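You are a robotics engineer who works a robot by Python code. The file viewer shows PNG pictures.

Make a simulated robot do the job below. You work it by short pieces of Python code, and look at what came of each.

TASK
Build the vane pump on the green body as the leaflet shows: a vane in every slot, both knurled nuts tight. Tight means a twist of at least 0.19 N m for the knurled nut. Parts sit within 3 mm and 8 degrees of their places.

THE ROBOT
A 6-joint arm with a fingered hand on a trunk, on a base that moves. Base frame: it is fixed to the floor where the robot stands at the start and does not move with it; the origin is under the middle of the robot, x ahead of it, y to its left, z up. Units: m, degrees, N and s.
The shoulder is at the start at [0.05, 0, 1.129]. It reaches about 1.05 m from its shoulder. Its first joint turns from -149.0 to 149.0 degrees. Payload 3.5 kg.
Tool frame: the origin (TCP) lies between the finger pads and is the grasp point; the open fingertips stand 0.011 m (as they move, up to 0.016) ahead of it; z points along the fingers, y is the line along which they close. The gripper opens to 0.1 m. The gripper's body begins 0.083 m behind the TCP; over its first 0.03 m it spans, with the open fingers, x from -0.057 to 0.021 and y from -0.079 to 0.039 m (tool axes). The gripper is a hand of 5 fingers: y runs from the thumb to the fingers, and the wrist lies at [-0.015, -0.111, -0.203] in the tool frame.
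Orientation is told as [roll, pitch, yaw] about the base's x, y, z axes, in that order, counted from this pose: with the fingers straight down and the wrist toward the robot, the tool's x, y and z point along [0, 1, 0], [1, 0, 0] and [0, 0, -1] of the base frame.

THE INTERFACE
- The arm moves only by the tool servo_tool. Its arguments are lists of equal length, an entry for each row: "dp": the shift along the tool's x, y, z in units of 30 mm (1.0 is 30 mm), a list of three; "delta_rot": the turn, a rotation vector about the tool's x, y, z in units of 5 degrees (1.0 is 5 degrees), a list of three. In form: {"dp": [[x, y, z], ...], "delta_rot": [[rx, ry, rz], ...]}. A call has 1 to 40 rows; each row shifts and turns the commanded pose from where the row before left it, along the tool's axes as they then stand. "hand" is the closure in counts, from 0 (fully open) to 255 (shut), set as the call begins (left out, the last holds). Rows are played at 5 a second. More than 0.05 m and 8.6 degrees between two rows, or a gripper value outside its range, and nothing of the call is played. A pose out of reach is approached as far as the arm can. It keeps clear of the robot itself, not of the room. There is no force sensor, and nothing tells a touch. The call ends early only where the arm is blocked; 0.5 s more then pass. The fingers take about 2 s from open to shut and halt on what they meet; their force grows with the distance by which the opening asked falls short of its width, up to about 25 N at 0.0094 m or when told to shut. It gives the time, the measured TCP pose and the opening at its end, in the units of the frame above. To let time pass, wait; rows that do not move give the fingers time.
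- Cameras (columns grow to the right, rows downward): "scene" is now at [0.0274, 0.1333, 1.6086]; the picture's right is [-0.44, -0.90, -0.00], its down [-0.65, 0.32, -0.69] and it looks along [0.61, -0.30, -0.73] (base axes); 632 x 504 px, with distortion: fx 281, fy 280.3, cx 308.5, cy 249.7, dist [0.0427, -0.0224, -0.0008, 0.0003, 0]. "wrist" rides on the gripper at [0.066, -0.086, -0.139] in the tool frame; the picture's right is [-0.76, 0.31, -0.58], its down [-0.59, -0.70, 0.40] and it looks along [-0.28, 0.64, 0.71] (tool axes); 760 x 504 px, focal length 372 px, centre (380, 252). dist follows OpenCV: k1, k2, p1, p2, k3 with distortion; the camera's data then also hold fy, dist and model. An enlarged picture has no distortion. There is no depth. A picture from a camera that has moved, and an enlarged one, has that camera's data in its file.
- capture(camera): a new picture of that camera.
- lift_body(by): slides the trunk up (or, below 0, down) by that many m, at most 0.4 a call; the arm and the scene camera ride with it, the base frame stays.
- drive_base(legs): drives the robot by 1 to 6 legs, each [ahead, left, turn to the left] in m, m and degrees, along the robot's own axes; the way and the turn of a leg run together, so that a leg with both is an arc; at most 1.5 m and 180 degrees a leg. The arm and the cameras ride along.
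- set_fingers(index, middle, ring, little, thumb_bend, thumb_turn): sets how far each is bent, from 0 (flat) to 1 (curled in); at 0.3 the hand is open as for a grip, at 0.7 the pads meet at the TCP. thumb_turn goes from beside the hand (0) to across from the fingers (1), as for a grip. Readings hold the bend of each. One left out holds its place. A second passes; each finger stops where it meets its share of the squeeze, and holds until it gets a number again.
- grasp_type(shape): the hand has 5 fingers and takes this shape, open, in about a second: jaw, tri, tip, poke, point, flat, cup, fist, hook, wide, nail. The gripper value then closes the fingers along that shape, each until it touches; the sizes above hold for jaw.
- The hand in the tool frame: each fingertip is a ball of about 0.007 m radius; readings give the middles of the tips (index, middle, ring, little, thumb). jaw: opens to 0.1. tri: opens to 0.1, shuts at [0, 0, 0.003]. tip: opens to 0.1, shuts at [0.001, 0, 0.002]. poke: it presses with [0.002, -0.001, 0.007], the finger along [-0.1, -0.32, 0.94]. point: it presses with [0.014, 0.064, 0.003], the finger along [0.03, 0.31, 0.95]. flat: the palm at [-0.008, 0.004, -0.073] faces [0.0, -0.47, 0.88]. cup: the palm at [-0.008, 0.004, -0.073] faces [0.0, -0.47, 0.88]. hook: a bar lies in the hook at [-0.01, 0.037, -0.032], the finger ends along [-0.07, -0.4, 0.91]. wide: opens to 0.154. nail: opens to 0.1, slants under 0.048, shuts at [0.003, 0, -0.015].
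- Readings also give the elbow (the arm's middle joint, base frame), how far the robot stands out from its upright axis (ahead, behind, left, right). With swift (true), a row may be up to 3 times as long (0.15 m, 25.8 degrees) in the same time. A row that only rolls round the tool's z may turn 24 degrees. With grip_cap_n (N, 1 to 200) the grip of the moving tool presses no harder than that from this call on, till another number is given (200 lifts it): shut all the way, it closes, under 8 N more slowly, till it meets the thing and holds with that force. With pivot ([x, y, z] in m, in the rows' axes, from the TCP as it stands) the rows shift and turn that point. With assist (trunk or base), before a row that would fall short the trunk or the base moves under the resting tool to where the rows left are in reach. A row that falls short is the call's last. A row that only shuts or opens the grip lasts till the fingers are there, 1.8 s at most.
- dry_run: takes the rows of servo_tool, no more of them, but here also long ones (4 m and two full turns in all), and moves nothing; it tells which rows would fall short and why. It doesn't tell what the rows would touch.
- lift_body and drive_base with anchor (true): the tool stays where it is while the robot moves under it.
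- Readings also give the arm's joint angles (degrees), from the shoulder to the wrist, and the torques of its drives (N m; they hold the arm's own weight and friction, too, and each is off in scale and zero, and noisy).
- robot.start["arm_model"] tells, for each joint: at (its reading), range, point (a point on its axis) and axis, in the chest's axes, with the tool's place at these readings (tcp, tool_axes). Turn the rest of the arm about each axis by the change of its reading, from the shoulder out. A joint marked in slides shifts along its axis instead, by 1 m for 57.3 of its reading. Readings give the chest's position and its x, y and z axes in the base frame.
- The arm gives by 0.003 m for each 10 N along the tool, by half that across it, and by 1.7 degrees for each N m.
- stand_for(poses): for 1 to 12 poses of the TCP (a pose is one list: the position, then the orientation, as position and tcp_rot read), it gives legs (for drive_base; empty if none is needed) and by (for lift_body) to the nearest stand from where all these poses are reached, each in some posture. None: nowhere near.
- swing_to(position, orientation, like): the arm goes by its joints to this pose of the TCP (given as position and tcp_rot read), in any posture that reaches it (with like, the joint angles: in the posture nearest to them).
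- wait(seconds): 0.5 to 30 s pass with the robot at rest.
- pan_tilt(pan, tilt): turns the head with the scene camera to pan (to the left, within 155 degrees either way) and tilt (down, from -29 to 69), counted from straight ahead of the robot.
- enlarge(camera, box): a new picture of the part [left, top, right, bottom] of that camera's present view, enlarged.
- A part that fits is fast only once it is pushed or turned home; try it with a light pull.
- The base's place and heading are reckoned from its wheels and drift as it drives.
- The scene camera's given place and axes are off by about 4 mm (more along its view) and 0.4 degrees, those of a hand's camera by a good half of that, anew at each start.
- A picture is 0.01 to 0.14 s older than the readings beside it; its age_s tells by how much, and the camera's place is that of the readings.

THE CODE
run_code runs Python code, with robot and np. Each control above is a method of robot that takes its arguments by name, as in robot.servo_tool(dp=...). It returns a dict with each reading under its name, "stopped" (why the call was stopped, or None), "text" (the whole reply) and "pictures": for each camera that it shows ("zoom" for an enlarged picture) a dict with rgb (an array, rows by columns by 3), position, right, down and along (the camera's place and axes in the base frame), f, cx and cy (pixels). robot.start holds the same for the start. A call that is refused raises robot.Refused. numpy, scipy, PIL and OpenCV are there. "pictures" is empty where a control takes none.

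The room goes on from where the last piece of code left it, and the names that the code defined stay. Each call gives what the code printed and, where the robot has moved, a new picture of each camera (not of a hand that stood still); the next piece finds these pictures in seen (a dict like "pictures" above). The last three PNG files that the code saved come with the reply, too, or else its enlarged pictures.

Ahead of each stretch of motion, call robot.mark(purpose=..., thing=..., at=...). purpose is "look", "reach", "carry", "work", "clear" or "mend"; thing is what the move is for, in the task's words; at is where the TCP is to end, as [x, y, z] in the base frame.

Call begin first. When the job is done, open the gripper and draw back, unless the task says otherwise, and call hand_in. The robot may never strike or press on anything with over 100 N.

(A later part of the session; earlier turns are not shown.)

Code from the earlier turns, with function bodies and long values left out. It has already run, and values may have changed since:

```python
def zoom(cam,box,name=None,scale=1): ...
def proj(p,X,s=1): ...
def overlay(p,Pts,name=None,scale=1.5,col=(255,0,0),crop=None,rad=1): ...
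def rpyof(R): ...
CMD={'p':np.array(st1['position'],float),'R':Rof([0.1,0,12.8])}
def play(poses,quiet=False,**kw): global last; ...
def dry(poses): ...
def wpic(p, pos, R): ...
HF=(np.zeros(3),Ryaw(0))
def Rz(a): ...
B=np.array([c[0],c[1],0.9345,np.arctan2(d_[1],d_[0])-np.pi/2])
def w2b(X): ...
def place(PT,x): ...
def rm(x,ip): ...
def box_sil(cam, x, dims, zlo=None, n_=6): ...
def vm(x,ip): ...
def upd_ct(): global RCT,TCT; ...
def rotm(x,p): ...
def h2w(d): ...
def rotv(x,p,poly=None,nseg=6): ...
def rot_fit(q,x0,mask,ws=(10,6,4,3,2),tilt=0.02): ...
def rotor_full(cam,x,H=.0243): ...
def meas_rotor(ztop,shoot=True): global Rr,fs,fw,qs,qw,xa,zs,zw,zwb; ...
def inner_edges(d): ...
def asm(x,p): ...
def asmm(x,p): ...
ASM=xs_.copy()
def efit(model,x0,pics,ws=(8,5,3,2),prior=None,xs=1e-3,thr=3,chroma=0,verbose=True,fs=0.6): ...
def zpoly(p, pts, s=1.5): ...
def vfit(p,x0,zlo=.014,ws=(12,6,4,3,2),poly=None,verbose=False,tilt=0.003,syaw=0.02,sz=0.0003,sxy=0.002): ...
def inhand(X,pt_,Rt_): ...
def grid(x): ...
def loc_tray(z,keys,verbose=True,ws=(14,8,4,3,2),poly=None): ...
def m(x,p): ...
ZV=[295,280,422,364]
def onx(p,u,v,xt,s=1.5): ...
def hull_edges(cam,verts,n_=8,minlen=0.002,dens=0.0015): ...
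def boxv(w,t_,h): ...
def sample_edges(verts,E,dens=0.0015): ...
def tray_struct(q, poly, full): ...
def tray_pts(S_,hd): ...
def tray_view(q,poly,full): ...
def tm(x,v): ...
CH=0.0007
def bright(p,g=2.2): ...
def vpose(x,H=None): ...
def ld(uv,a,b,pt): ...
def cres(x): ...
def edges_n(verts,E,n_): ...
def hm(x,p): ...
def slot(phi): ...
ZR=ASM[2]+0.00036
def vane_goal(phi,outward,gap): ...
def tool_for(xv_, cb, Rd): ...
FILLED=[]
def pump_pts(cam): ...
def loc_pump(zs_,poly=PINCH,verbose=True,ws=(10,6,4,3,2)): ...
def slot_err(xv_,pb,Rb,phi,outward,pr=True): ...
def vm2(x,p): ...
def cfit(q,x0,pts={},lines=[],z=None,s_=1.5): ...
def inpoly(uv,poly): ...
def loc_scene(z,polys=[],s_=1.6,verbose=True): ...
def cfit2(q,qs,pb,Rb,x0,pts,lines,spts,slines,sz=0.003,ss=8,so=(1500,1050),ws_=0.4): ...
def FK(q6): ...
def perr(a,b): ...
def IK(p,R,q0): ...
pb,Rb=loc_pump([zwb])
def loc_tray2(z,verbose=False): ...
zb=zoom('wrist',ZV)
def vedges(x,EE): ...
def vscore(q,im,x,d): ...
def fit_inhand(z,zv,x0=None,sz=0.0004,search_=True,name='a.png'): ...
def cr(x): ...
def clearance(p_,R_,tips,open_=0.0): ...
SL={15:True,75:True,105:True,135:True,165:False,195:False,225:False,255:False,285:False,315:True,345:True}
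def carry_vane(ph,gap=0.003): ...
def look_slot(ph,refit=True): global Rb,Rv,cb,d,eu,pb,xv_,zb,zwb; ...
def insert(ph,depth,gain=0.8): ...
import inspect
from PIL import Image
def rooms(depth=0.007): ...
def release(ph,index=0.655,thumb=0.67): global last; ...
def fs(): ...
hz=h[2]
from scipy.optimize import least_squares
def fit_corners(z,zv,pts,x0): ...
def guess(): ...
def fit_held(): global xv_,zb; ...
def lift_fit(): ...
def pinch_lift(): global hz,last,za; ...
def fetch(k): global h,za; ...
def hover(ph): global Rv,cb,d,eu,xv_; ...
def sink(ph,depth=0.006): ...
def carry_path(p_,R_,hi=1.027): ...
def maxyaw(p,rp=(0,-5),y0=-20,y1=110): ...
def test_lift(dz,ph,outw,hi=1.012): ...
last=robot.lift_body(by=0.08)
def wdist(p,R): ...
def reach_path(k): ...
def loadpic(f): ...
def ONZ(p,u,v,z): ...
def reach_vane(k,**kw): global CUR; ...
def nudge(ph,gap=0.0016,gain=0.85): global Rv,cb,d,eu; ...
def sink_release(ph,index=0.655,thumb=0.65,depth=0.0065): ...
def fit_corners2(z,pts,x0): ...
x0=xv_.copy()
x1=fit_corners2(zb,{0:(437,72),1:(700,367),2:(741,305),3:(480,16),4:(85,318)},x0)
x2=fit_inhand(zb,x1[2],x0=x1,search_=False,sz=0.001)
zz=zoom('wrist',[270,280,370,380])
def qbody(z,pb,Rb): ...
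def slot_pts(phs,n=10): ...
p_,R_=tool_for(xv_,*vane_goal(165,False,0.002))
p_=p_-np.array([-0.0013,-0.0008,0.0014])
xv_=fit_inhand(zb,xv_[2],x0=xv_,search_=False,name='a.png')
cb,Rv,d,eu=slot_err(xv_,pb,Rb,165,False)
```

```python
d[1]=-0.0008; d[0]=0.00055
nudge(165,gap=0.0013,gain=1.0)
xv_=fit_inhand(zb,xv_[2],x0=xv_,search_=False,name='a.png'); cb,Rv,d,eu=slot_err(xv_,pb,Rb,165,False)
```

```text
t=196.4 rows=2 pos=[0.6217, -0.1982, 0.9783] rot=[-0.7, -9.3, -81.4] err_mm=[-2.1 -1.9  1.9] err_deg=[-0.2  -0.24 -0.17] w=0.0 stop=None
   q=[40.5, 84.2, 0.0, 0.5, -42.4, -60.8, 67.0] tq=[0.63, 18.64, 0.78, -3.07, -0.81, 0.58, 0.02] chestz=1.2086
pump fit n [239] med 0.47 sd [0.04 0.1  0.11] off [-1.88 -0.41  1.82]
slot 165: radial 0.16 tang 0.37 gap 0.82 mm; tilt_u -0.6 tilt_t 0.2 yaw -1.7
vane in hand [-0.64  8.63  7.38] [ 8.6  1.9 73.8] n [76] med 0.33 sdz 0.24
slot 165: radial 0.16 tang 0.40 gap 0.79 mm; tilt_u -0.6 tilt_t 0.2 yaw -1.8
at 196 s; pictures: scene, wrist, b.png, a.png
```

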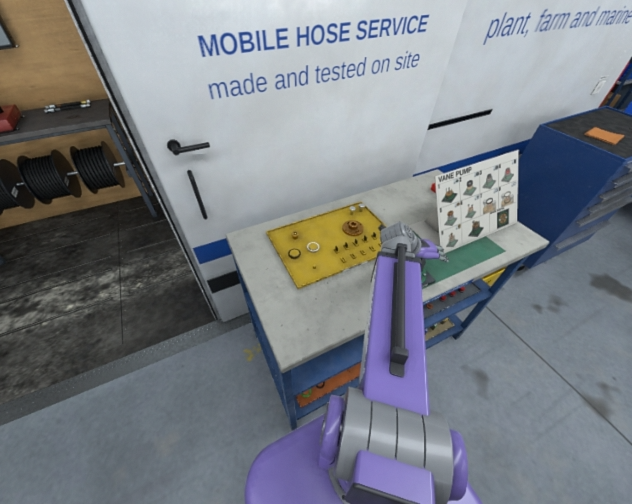

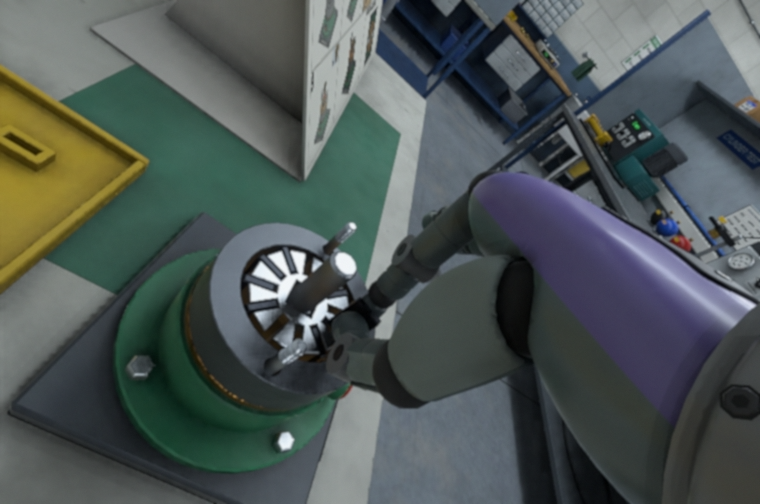

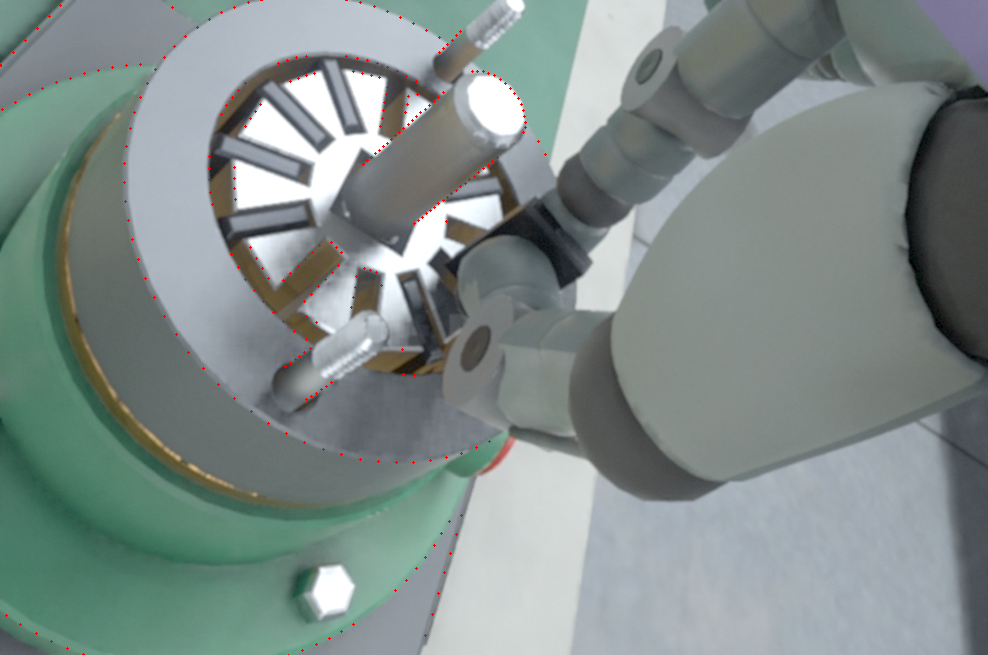

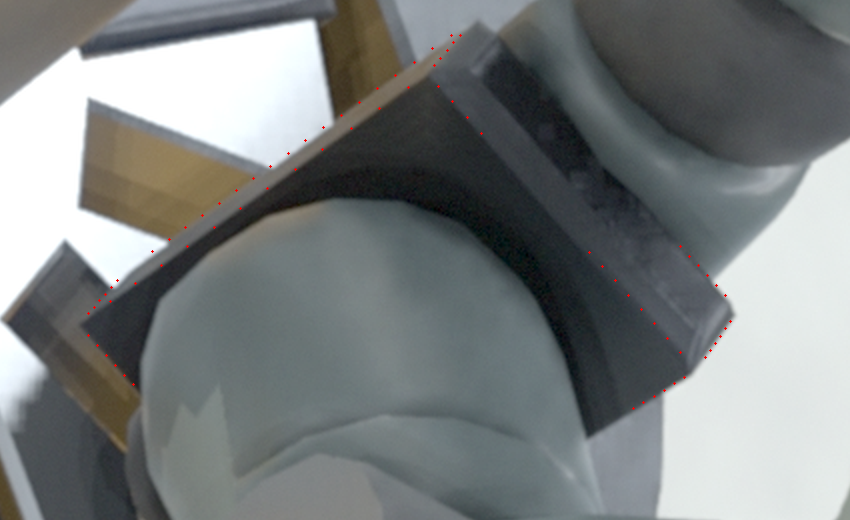

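```python
a_=slot(165)[1]+B[3]; p1=CMD['p']+Rz(a_)@np.array([0,-0.0001,0])
play([(p1-[0,0,dz],CMD['R']) for dz in (0.001,0.002,0.0033)]); look_slot(165)
x2=fit_inhand(zb,xv_[2],x0=xv_,search_=False,name=None); slot_err(x2,pb,Rb,165,False);
```

```text
t=197.1 rows=3 pos=[0.6237, -0.1966, 0.9746] rot=[-0.8, -9.3, -81.3] err_mm=[-0.1 -0.4  1.5] err_deg=[-0.22 -0.14 -0.09] w=0.0 stop=None
   q=[40.5, 83.9, 0.0, 0.5, -42.5, -60.6, 67.2] tq=[0.06, 18.47, 0.35, -2.86, -0.88, 0.68, 0.06] chestz=1.2086
pump fit n [236] med 0.53 sd [0.04 0.1  0.11] off [-1.43 -0.62  2.73]
slot 165: radial -0.31 tang 0.47 gap -1.59 mm; tilt_u -0.6 tilt_t 0.2 yaw -1.7
vane in hand [-0.46  8.38  7.27] [ 8.3  1.3 75. ] n [69] med 0.44 sdz 0.30
slot 165: radial -0.32 tang 0.89 gap -1.67 mm; tilt_u -1.0 tilt_t -0.3 yaw -0.5
at 197 s; pictures: scene, wrist, a.png, b.png
```

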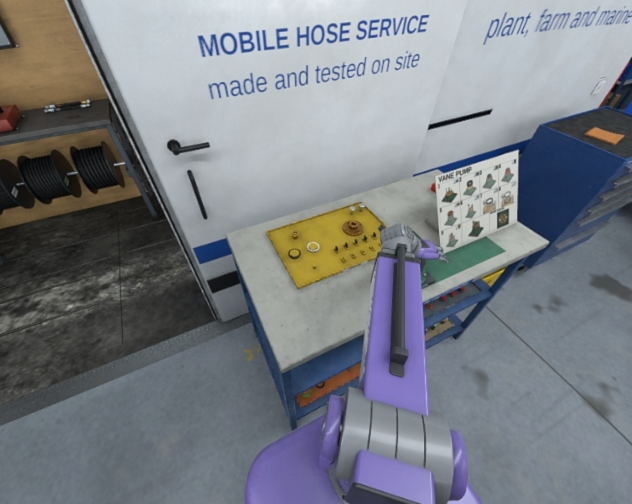

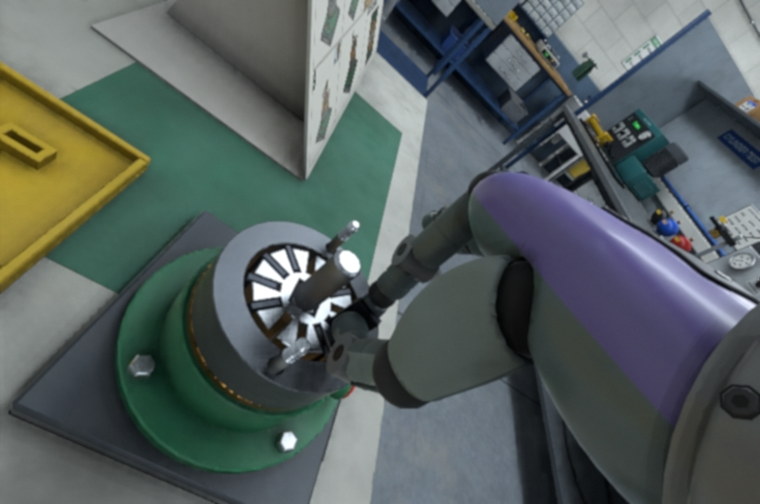

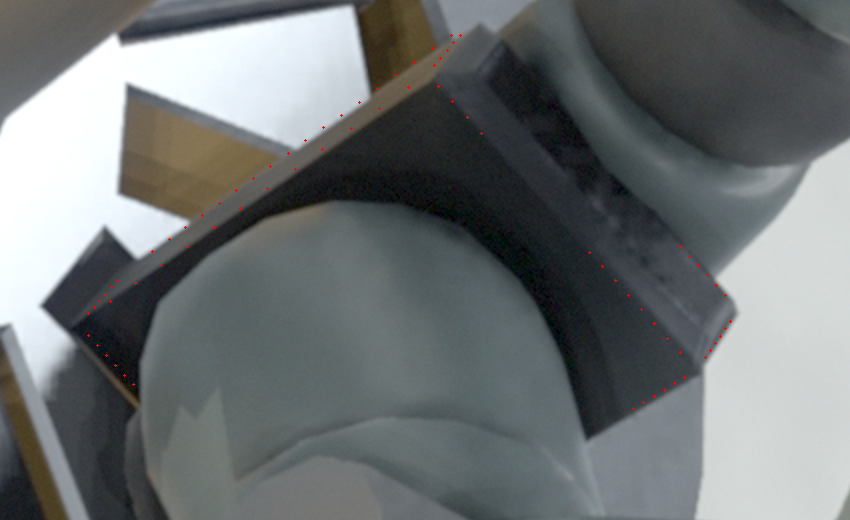

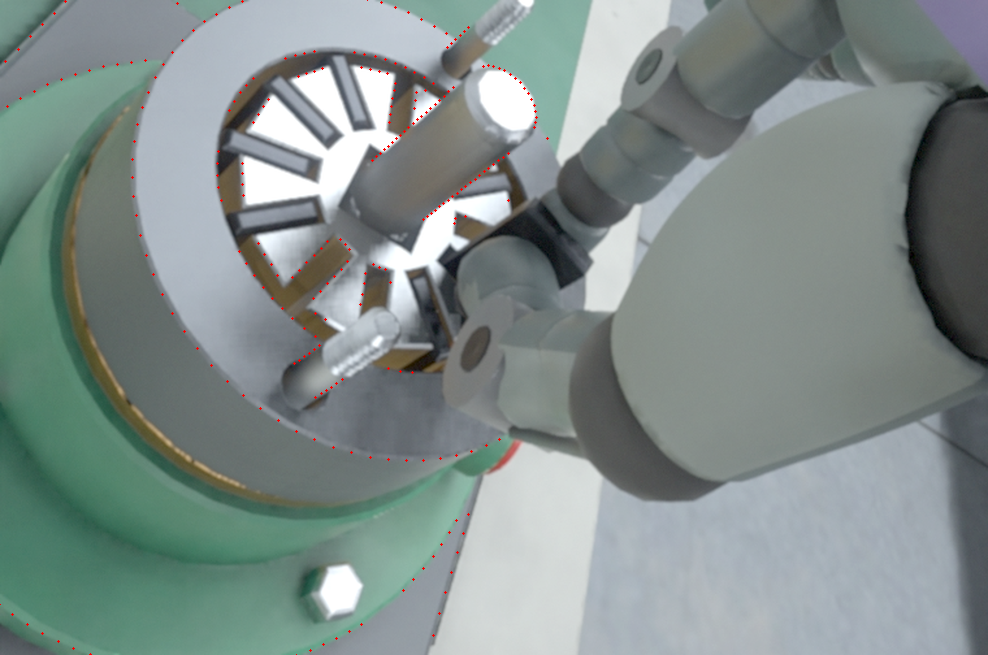

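```python
p1=CMD['p']+Rz(a_)@np.array([0,-0.0002,0])
play([(p1-[0,0,dz],CMD['R']) for dz in (0.0017,0.0035)]); look_slot(165)
x2=fit_inhand(zb,xv_[2],x0=xv_,search_=False,name=None); slot_err(x2,pb,Rb,165,False);
```

```text
t=198.5 rows=2 pos=[0.6222, -0.197, 0.9697] rot=[-0.8, -9.3, -81.4] err_mm=[-1.6 -1.   0.1] err_deg=[-0.22 -0.14 -0.19] w=0.0 stop=None
   q=[40.5, 83.4, 0.0, 0.6, -42.7, -60.2, 67.6] tq=[-0.01, 18.07, 0.94, -2.96, -0.9, 0.65, 0.04] chestz=1.2086
pump fit n [224] med 0.55 sd [0.04 0.12 0.13] off [-1.32  0.01  2.43]
slot 165: radial -0.34 tang -0.56 gap -5.36 mm; tilt_u 0.1 tilt_t 0.2 yaw -1.8
vane in hand [-0.58  8.43  7.33] [ 8.6  0.8 75.5] n [74] med 0.34 sdz 0.26
slot 165: radial -0.51 tang -0.40 gap -5.40 mm; tilt_u 0.0 tilt_t -0.6 yaw -0.0
at 199 s; pictures: scene, wrist, a.png, b.png
```

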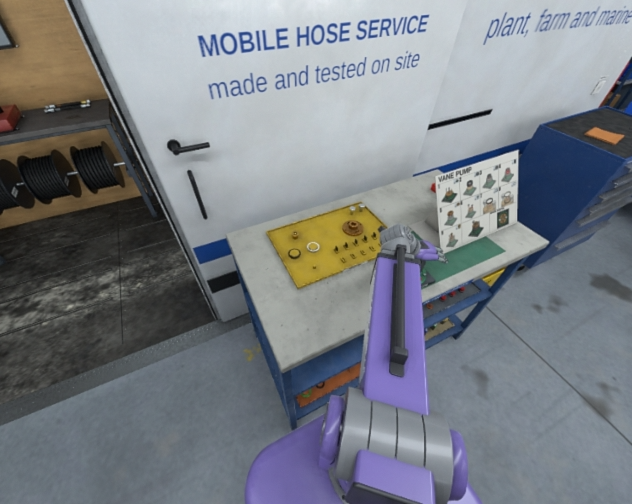

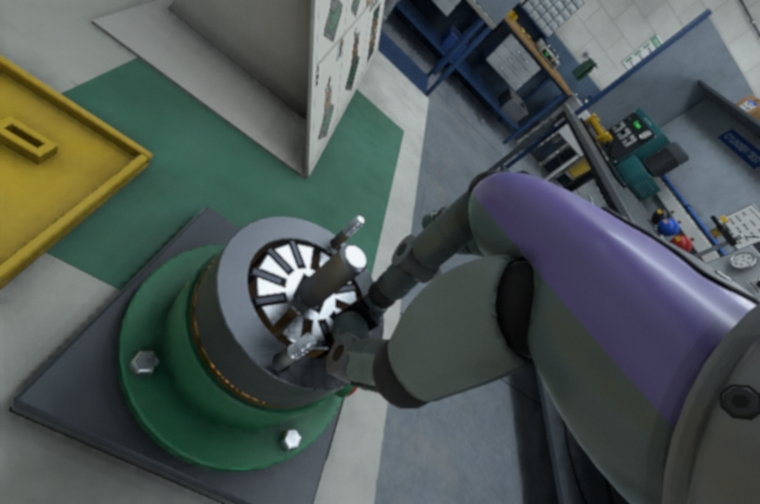

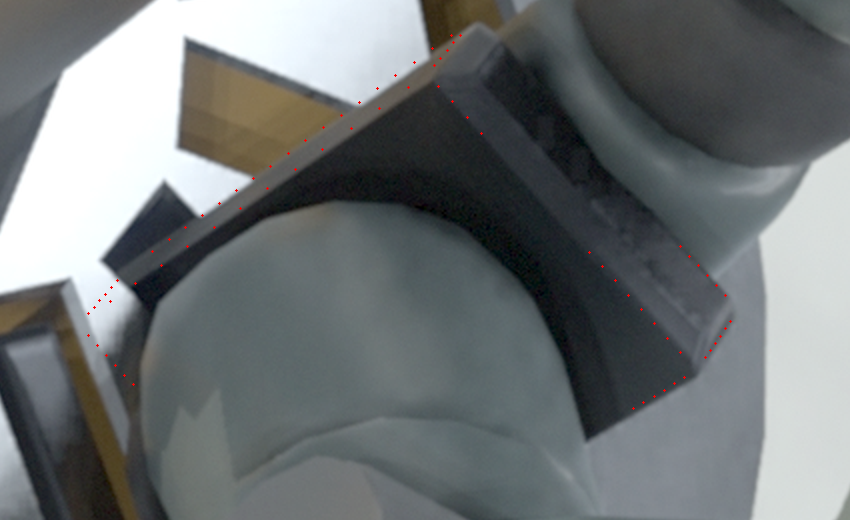

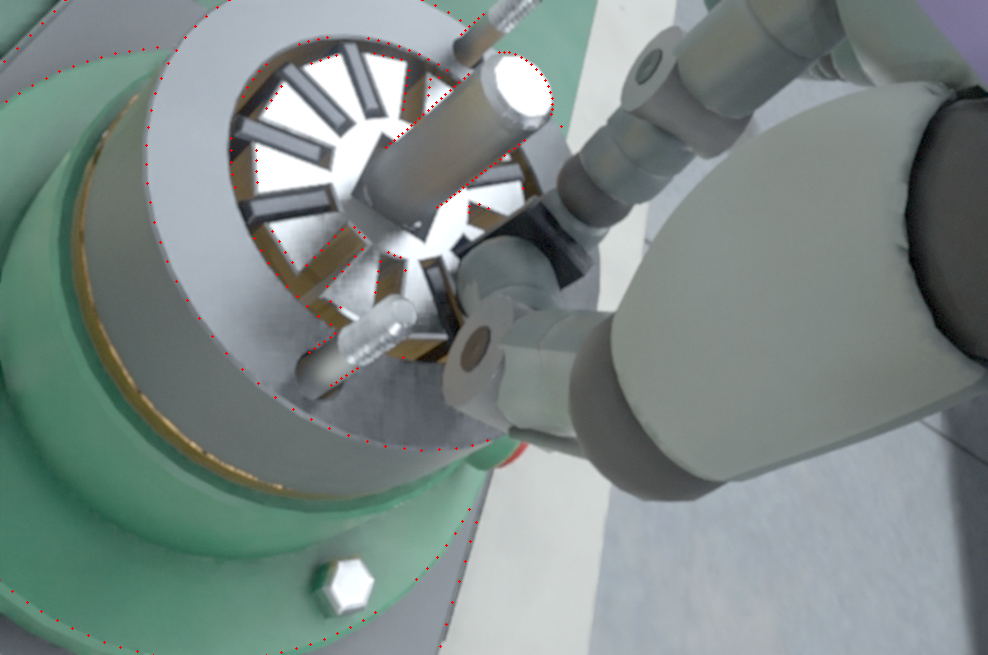

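```python
release(165,index=0.655,thumb=0.66); fs()
```

```text
0.0123 [0.0062, 0.011, 0.0026] [0.0079, -0.0152, 0.0001]
199.8 w 0.0123 [0.67, 0.15, 0.16, 0.15, 0.47, 0.97] [0.0062, 0.011, 0.0026] [0.0079, -0.0152, 0.0001]
at 200 s; pictures: scene, wrist, a.png
```

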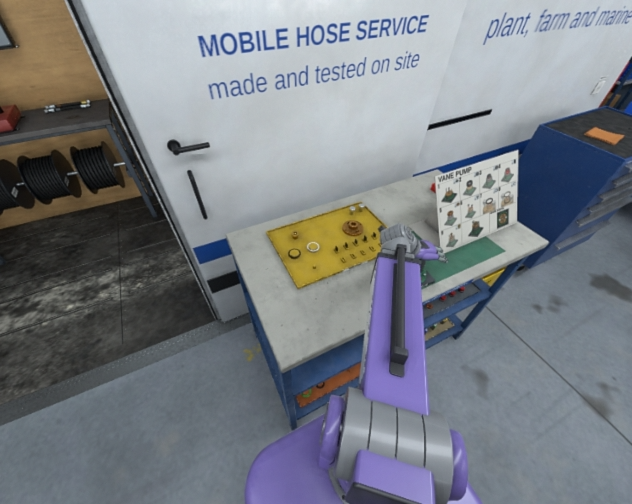

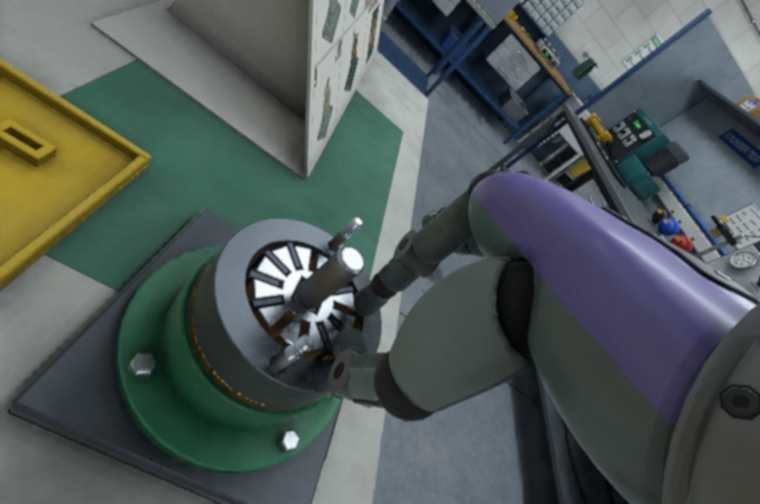

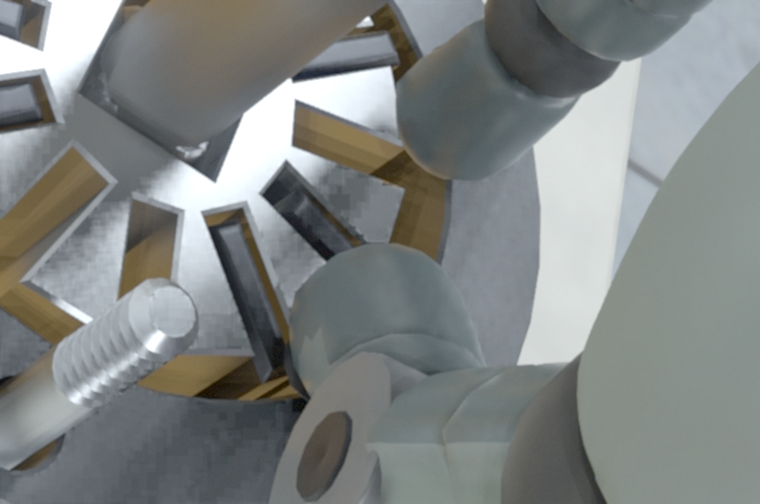

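```python
OFF_B=np.array([-0.0012,-0.0004,0.0014]); OFF_T=np.array([-0.0007,-0.0012,0.0]); GH=np.array([-0.0008,0.0063,0.0026])
if fetch('B5'): rooms(0.006)
```

```text
202.8 w 0.0193 [0.65, 0.15, 0.16, 0.15, 0.46, 0.98] [0.0054, 0.0145, 0.0028] [0.0051, -0.0209, 0.0027]
stopped None
tray fit n [99] med 0.41 sdz 0.23 off [-0.58 -0.12  1.87] B5 in hand [0.24 5.94 0.72]
clear index 5.2 thumb 12.0
CHECK
at 203 s; pictures: scene, wrist, a.png
```

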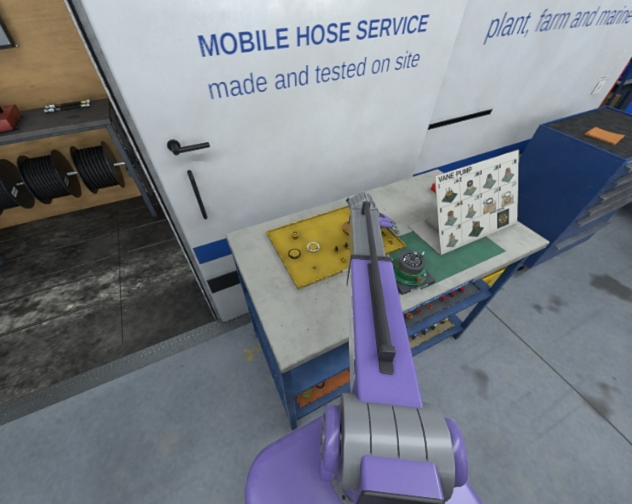

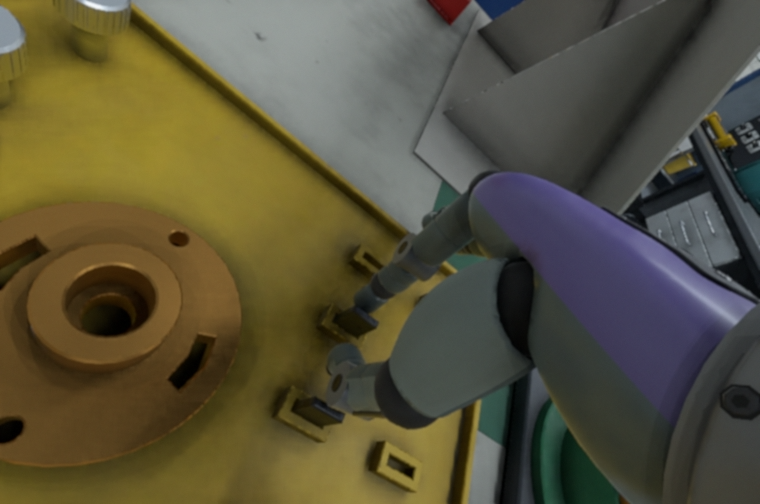

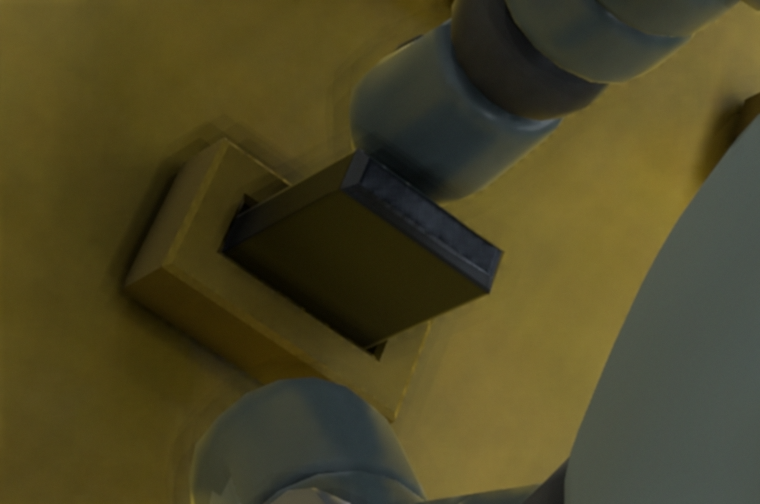

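```python
OFF_T=np.array([-0.0007,-0.0007,0.0013])
play([(CMD['p']+[0,-0.0005,-0.0021],CMD['R'])],quiet=True)
za=zoom('wrist',[30,230,430,504]); h=loc_tray2(za)
if 0.0015<h[2]<0.005 and pinch_lift(): rooms(0.006)
```

```text
tray fit n [98] med 0.38 sdz 0.23 off [-0.32 -1.26  1.42] B5 in hand [-1.41  6.06  3.28]
204.9 w 0.0013 [0.7, 0.15, 0.16, 0.15, 0.46, 0.98] [0.0065, 0.0085, 0.0022] [0.0073, -0.009, -0.001]
tray fit n [98] med 0.36 sdz 0.23 off [-0.41 -1.45  1.43] B5 in hand [-1.58  6.19  3.27]
grip too light 0.0175
at 205 s; pictures: scene, wrist, a.png
```

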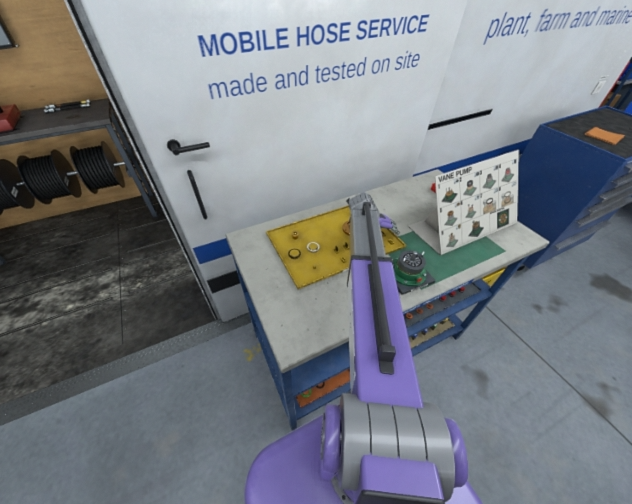

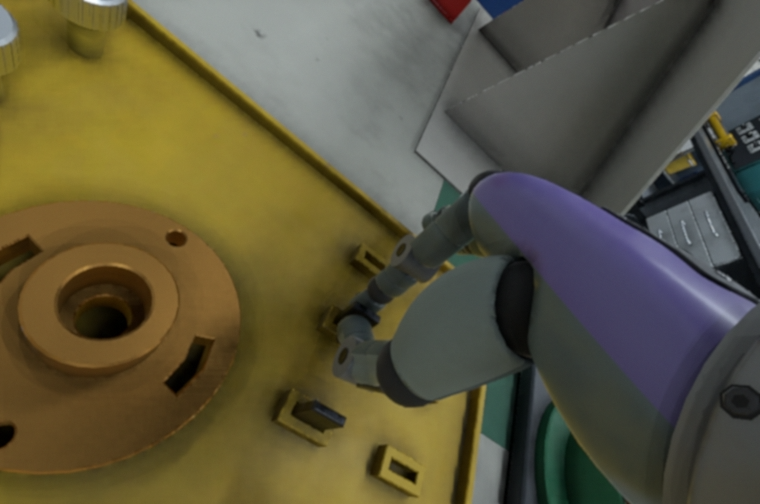

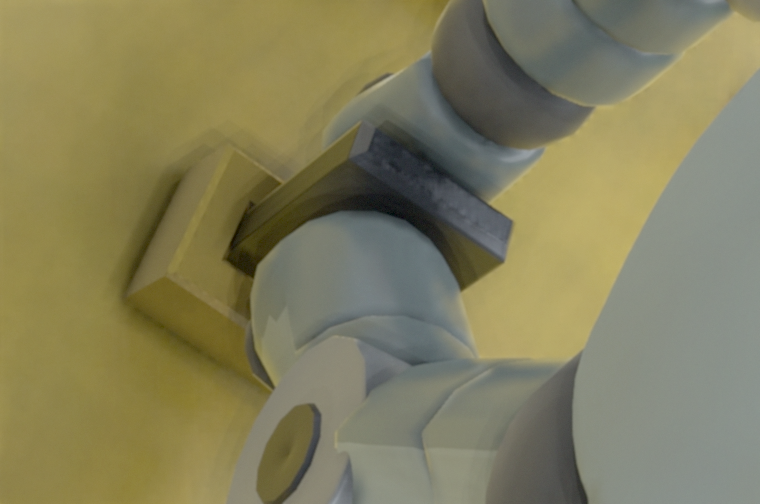

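```python
def pinch_lift():
    global last,za,hz
    last=robot.set_fingers(index=0.709,thumb_bend=0.682); fs()
    za=zoom('wrist',[30,230,430,504]); hz=loc_tray2(za)[2]
    if last['grip_width']>0.0026: print('grip too light'); z=zoom('wrist',ZV); Image.fromarray(bright(z)['rgb']).save('a.png'); return False
    lift_fit(); return True
lift_fit(); rooms(0.006)
```

```text
206.3 w 0.0008 [0.7, 0.15, 0.16, 0.15, 0.46, 0.97] [0.0058, 0.0073, 0.0028] [0.0083, -0.0076, -0.0015]
score 0.91 vane in hand [0.6  7.32 3.38] [ 8.4  2.6 79. ] n [73] med 0.20 sdz 0.27
vane in hand [0.64 7.23 3.32] [12.8  1.5 78.2] n [61] med 0.21 sdz 0.25
taken [0.6  7.32 3.38] [ 8.4  2.6 79. ]
75 True [ 1.  -8.8  5.2] {} open3 {}
105 False [   1.    -8.8 -144.8] {'th-stL': 2.3} open3 {'th-stL': 2.5}
195 False [  1.   -8.8 -54.8] {} open3 {}
255 False [ 1.  -8.8  5.2] {} open3 {}
285 True [   1.    -8.8 -144.8] {'ix-stR': 4.0} open3 {'ix-stR': 3.7}
at 206 s; pictures: scene, wrist, a.png
```

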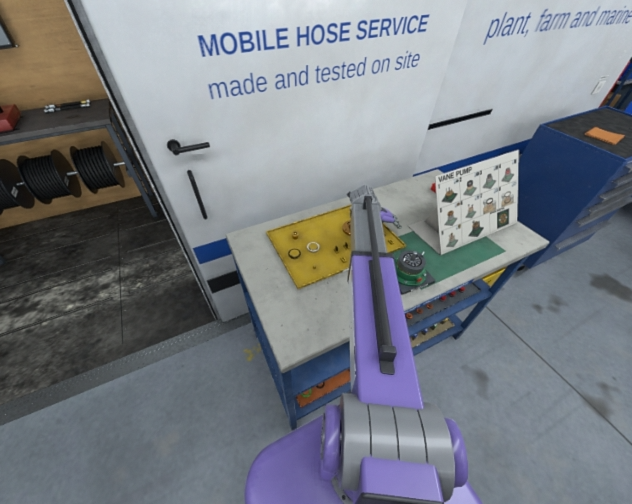

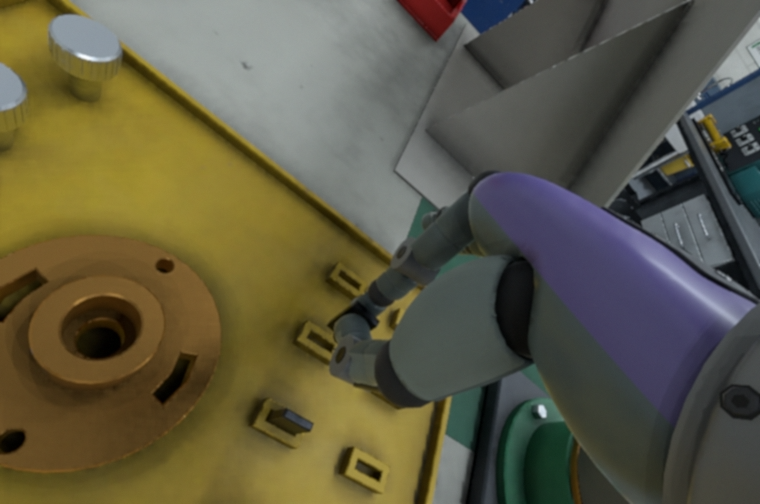

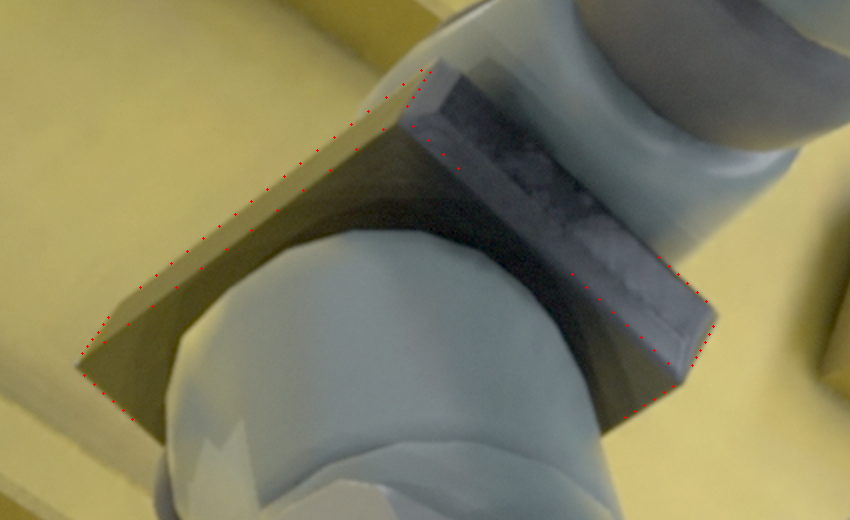

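```python
def feas():
    out={}
    for ph in SL:
        if ph in FILLED: continue
        p_,R_=tool_for(xv_,*vane_goal(ph,SL[ph],0.003)); ps=carry_path(p_-OFF_B,R_); ps.append((ps[-1][0]-[0,0,0.012],ps[-1][1]))
        t_=dry(ps).split('\n')[0]; out[ph]=t_.startswith('every'); print(ph,round(min(wdist(p,R) for p,R in ps),3),t_[:120])
    return out
ok=feas()
if ok[195]: hover(195)
```

```text
75 0.523 every row is in reach
105 0.634 every row is in reach
195 0.462 would fall short: row 9, 10 (row 9: joint 3 at its end (1 is at the shoulder); short by 0.007 m and 1.0 degrees; the las
255 0.552 every row is in reach
285 0.666 every row is in reach
at 206 s; pictures: scene, wrist
```

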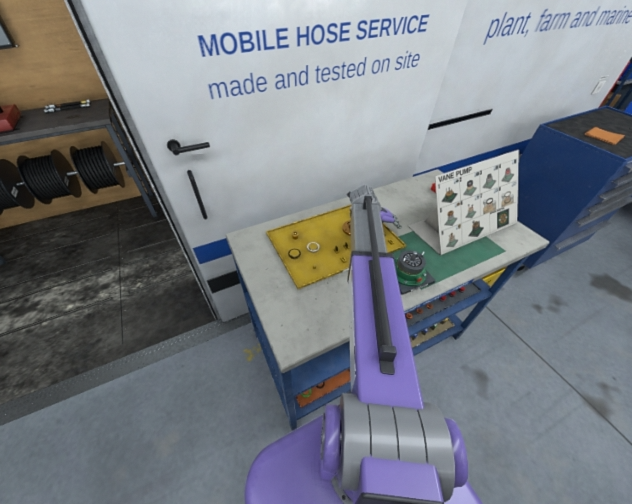

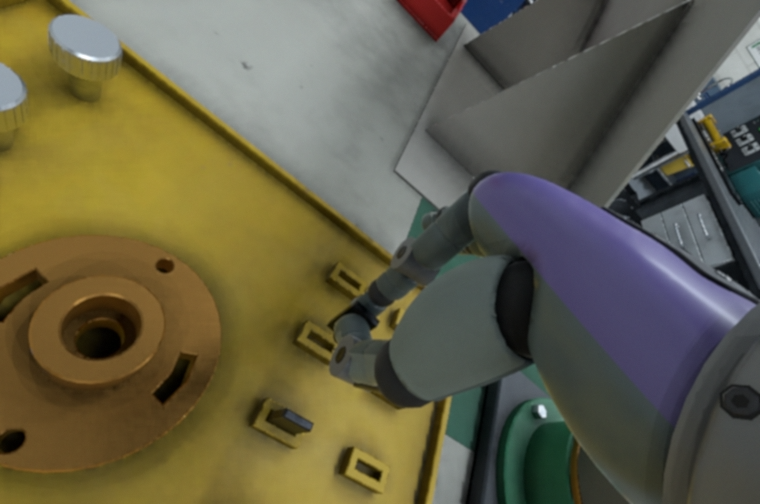

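```python
def room2(ph,o,depth=0.006):
    p2,R2=tool_for(xv_,*vane_goal(ph,o,-depth)); res=[]
    for th in (0,0.005,0.009,0.013):
        tp=np.array(last['fingertips']); tp[4,1]-=th; tp[4,2]+=th*0.25; tp[4,0]-=th*0.2; tp[0,1]+=min(th,0.005)
        c=clearance(p2,R2,tp); res.append(min(c.items(),key=lambda kv:kv[1]) if c else None)
    print(ph,o,round(rpyof(R2)[2]),res)
for ph,o in ((75,True),(105,False),(105,True),(255,False),(285,True),(285,False)): room2(ph,o)
```

```text
75 True 5 [None, None, ('th-ring', 3.1), ('th-ring', 1.5)]
105 False -145 [('th-stL', 2.3), ('th-stL', 1.7), ('th-stL', 1.4), ('th-ring', 1.5)]
105 True 35 [('ix-stL', 3.7), ('ix-stL', 3.3), ('th-ring', 3.1), ('th-ring', 1.5)]
255 False 5 [None, None, ('th-ring', 3.1), ('th-ring', 1.5)]
285 True -145 [('ix-stR', 4.0), ('ix-stR', 3.7), ('th-ring', 3.1), ('th-ring', 1.5)]
285 False 35 [('th-stR', 2.7), ('th-stR', 2.0), ('th-stR', 2.0), ('th-ring', 1.5)]
at 206 s; pictures: none, as the robot has not moved
```

```python
hover(285)
```

```text
t=209.5 rows=14 pos=[0.6581, -0.2103, 0.9824] rot=[1.1, -8.6, -144.9] err_mm=[-0.7 -1.4 -0.1] err_deg=[-0.01 -0.23 -0.06] w=0.0008 stop=None
   q=[37.9, 86.3, 0.0, 10.7, -41.0, -107.2, 115.0] tq=[0.02, 23.97, 0.2, -1.95, -0.84, -0.37, -0.12] chestz=1.2097
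pump fit n [172] med 0.34 sd [0.11 0.07 0.17] off [-2.2  -0.12  1.44]
slot 285: radial -0.66 tang -0.64 gap 3.05 mm; tilt_u 0.5 tilt_t 0.0 yaw -0.1
209.5 w 0.0008 [0.7, 0.15, 0.16, 0.15, 0.46, 0.97] [0.0058, 0.0073, 0.0028] [0.0083, -0.0076, -0.0015]
vane in hand [0.67 7.31 3.54] [ 9.4  2.6 77.8] n [69] med 0.23 sdz 0.24
slot 285: radial -0.55 tang -0.26 gap 3.23 mm; tilt_u 1.5 tilt_t -0.2 yaw -1.3
at 209 s; pictures: scene, wrist, b.png, a.png
```

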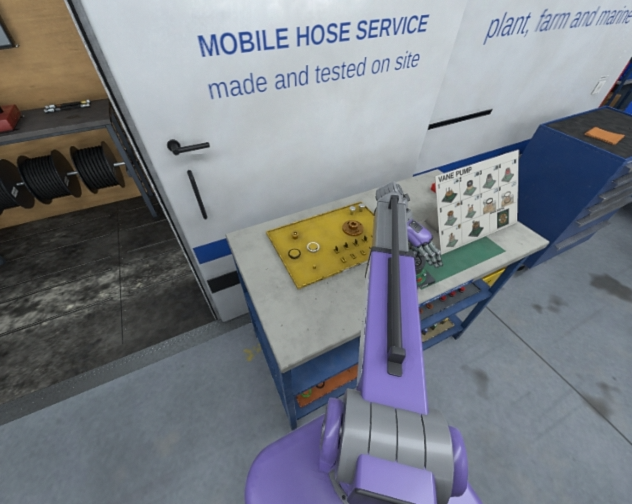

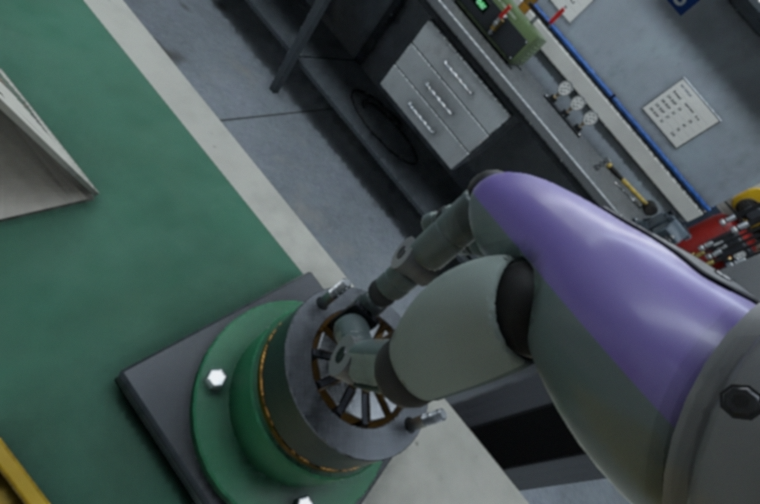

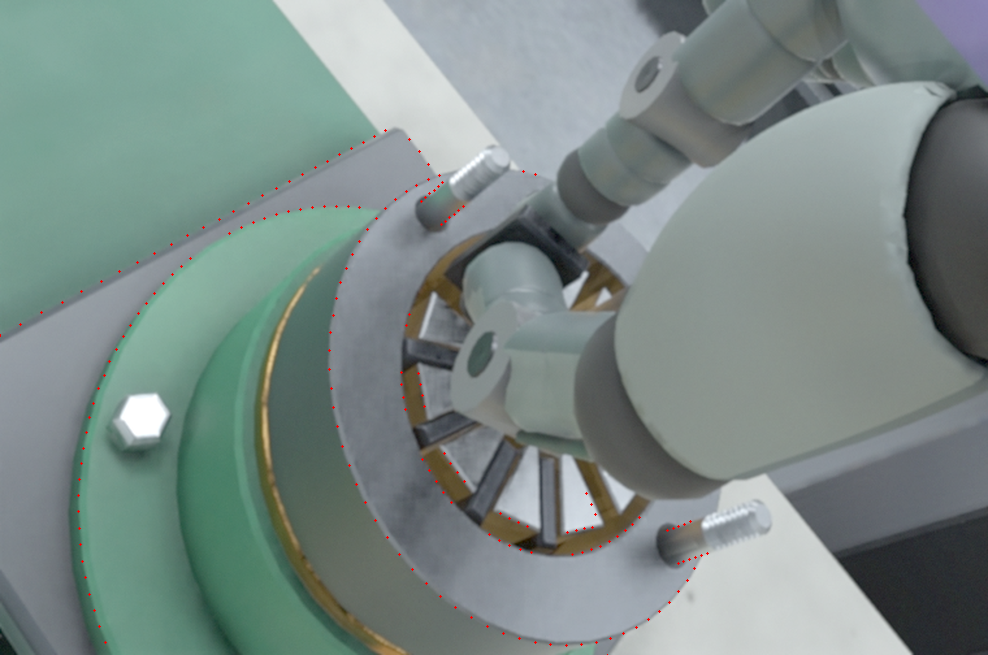

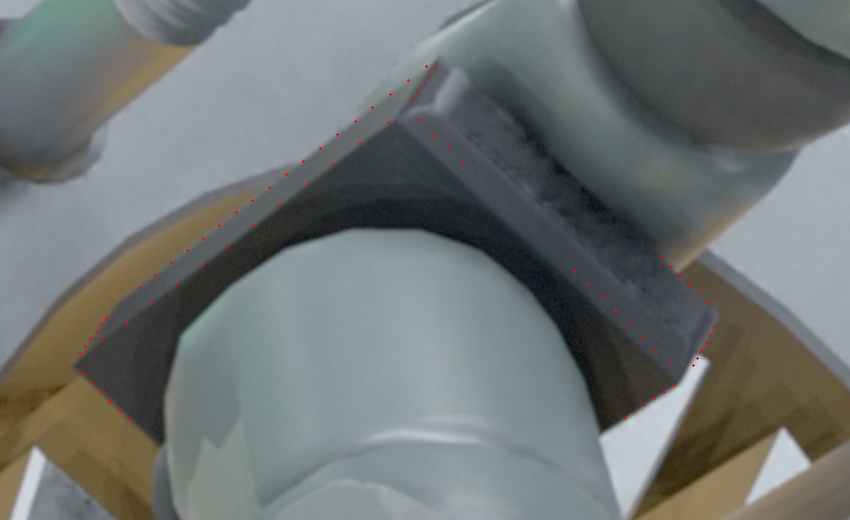

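```python
d[0],d[1]=-0.00062/0.55*0.7,-0.00055/0.55*0.8
def sink_release(ph,index=0.655,thumb=0.66,depth=0.006):
    dd,x2=sink(ph,depth); n_,m_=efit.n[0],efit.med
    # slip check on the vane's top corners by picture correlation
    slip=np.abs(x2[:3]-xv_[:3]).max(); rot=np.degrees(np.abs(x2[3:]-xv_[3:]).max())
    print('slip %.2f rot %.1f'%(slip*1e3,rot))
    if last['stopped'] is None and slip<0.001 and rot<4 and dd[2]-ZR-CH<-0.004 and n_>=62 and m_<0.5:
        Image.open('a.png').save('b.png'); release(ph,index,thumb); fs(); return True
    print('NOT released'); return False
sink_release(285)
```

```text
t=210.7 rows=5 pos=[0.6592, -0.2108, 0.9745] rot=[1.1, -8.7, -144.9] err_mm=[-0.1 -1.6  1.2] err_deg=[-0.07 -0.15 -0.06] w=0.0008 stop=None
   q=[37.9, 85.6, 0.0, 10.8, -40.9, -106.7, 115.4] tq=[0.3, 23.81, 0.01, -1.86, -0.75, -0.29, 0.0] chestz=1.2097
pump fit n [157] med 0.33 sd [0.11 0.07 0.16] off [-1.4  -0.41  2.58]
slot 285: radial 0.48 tang 0.79 gap -4.87 mm; tilt_u 1.5 tilt_t -0.2 yaw -1.3
210.7 w 0.0008 [0.7, 0.15, 0.16, 0.15, 0.46, 0.97] [0.0058, 0.0073, 0.0028] [0.0083, -0.0076, -0.0015]
vane in hand [0.64 7.33 3.42] [ 8.5  2.9 78.4] n [62] med 0.24 sdz 0.27
slot 285: radial 0.33 tang 0.41 gap -5.00 mm; tilt_u 0.5 tilt_t 0.1 yaw -0.8
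slip 0.12 rot 1.0
0.0176 [0.006, 0.0127, 0.0028] [0.005, -0.0207, 0.0013]
211.7 w 0.0176 [0.67, 0.15, 0.16, 0.15, 0.47, 0.98] [0.006, 0.0127, 0.0028] [0.005, -0.0207, 0.0013]
at 212 s; pictures: scene, wrist, b.png, a.png
```

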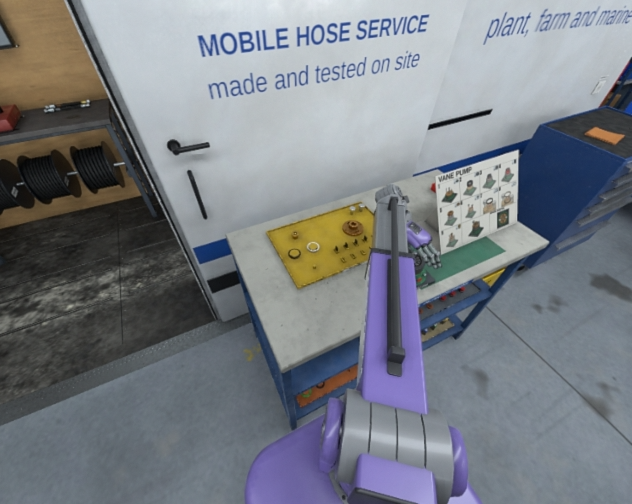

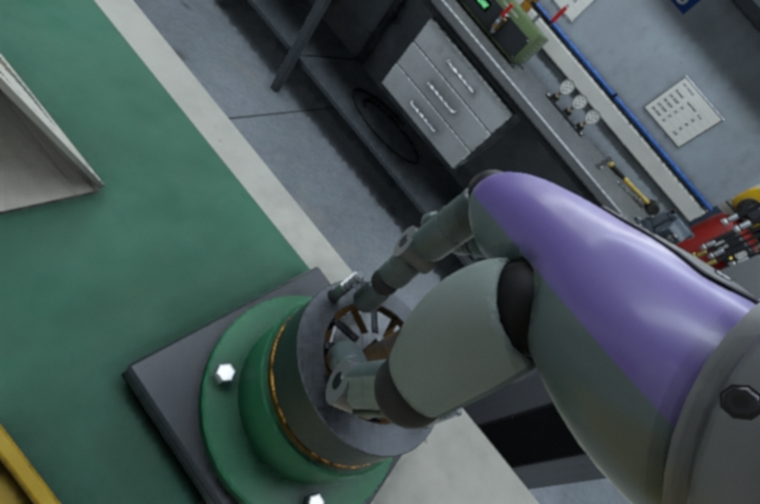

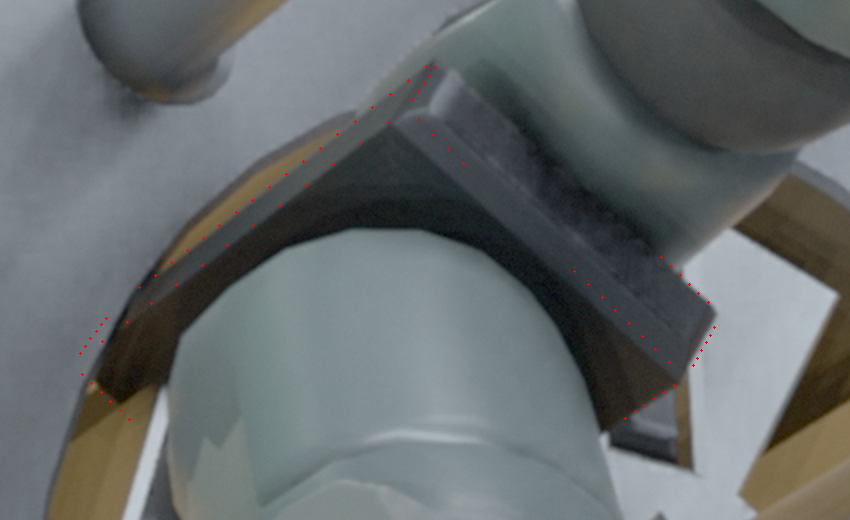

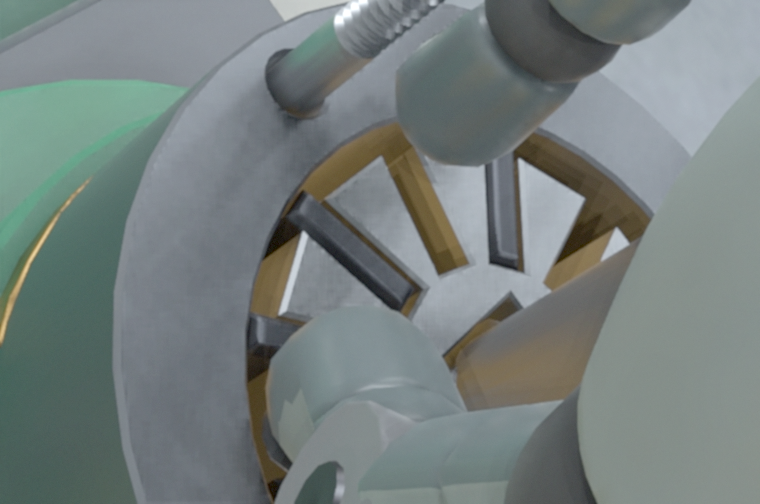

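```python
OFF_B=np.array([-0.0013,-0.0003,0.0016]); SL[105]=True
if fetch('B4'): ok=feas(); [room2(ph,SL[ph]) for ph in ok]
```

```text
215.0 w 0.0179 [0.65, 0.15, 0.16, 0.15, 0.47, 0.98] [0.006, 0.0127, 0.0028] [0.005, -0.0207, 0.0013]
stopped None
tray fit n [101] med 0.39 sdz 0.22 off [ 0.84 -1.3   0.26] B4 in hand [-1.74  4.94  3.63]
clear index 5.3 thumb 9.9
216.8 w 0.0013 [0.7, 0.15, 0.16, 0.15, 0.45, 0.97] [0.006, 0.0068, 0.0023] [0.0083, -0.0102, 0.0001]
tray fit n [101] med 0.43 sdz 0.23 off [ 0.34 -1.26  0.33] B4 in hand [-1.59  5.41  3.56]
218.2 w 0.0011 [0.7, 0.15, 0.16, 0.15, 0.45, 0.97] [0.0069, 0.0056, 0.0017] [0.0078, -0.0105, -0.0002]
score 0.88 vane in hand [-1.48  6.33  4.21] [ 4.   0.7 80.8] n [77] med 0.32 sdz 0.27
vane in hand [-1.78  6.94  3.44] [ 5.5  0.4 87.8] n [48] med 0.37 sdz 0.29
taken [-1.48  6.33  4.21] [ 4.   0.7 80.8]
75 0.527 every row is in reach
105 0.563 every row is in reach
195 0.48 would fall short: row 10 (row 10: joint 3 at its end (1 is at the shoulder); short by 0.008 m and 1.0 degrees; the last 
255 0.554 every row is in reach
75 True 3 [('th-stL', 4.0), ('th-ring', 3.6), ('th-ring', 2.3), ('th-ring', 1.0)]
105 True 33 [('ix-stL', 1.8), ('ix-stL', 1.7), ('ix-stL', 1.7), ('th-ring', 1.0)]
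195 False -57 [None, ('th-ring', 3.6), ('th-ring', 2.3), ('th-ring', 1.0)]
255 False 3 [None, ('th-ring', 3.6), ('th-ring', 2.3), ('th-ring', 1.0)]
at 218 s; pictures: scene, wrist, a.png
```

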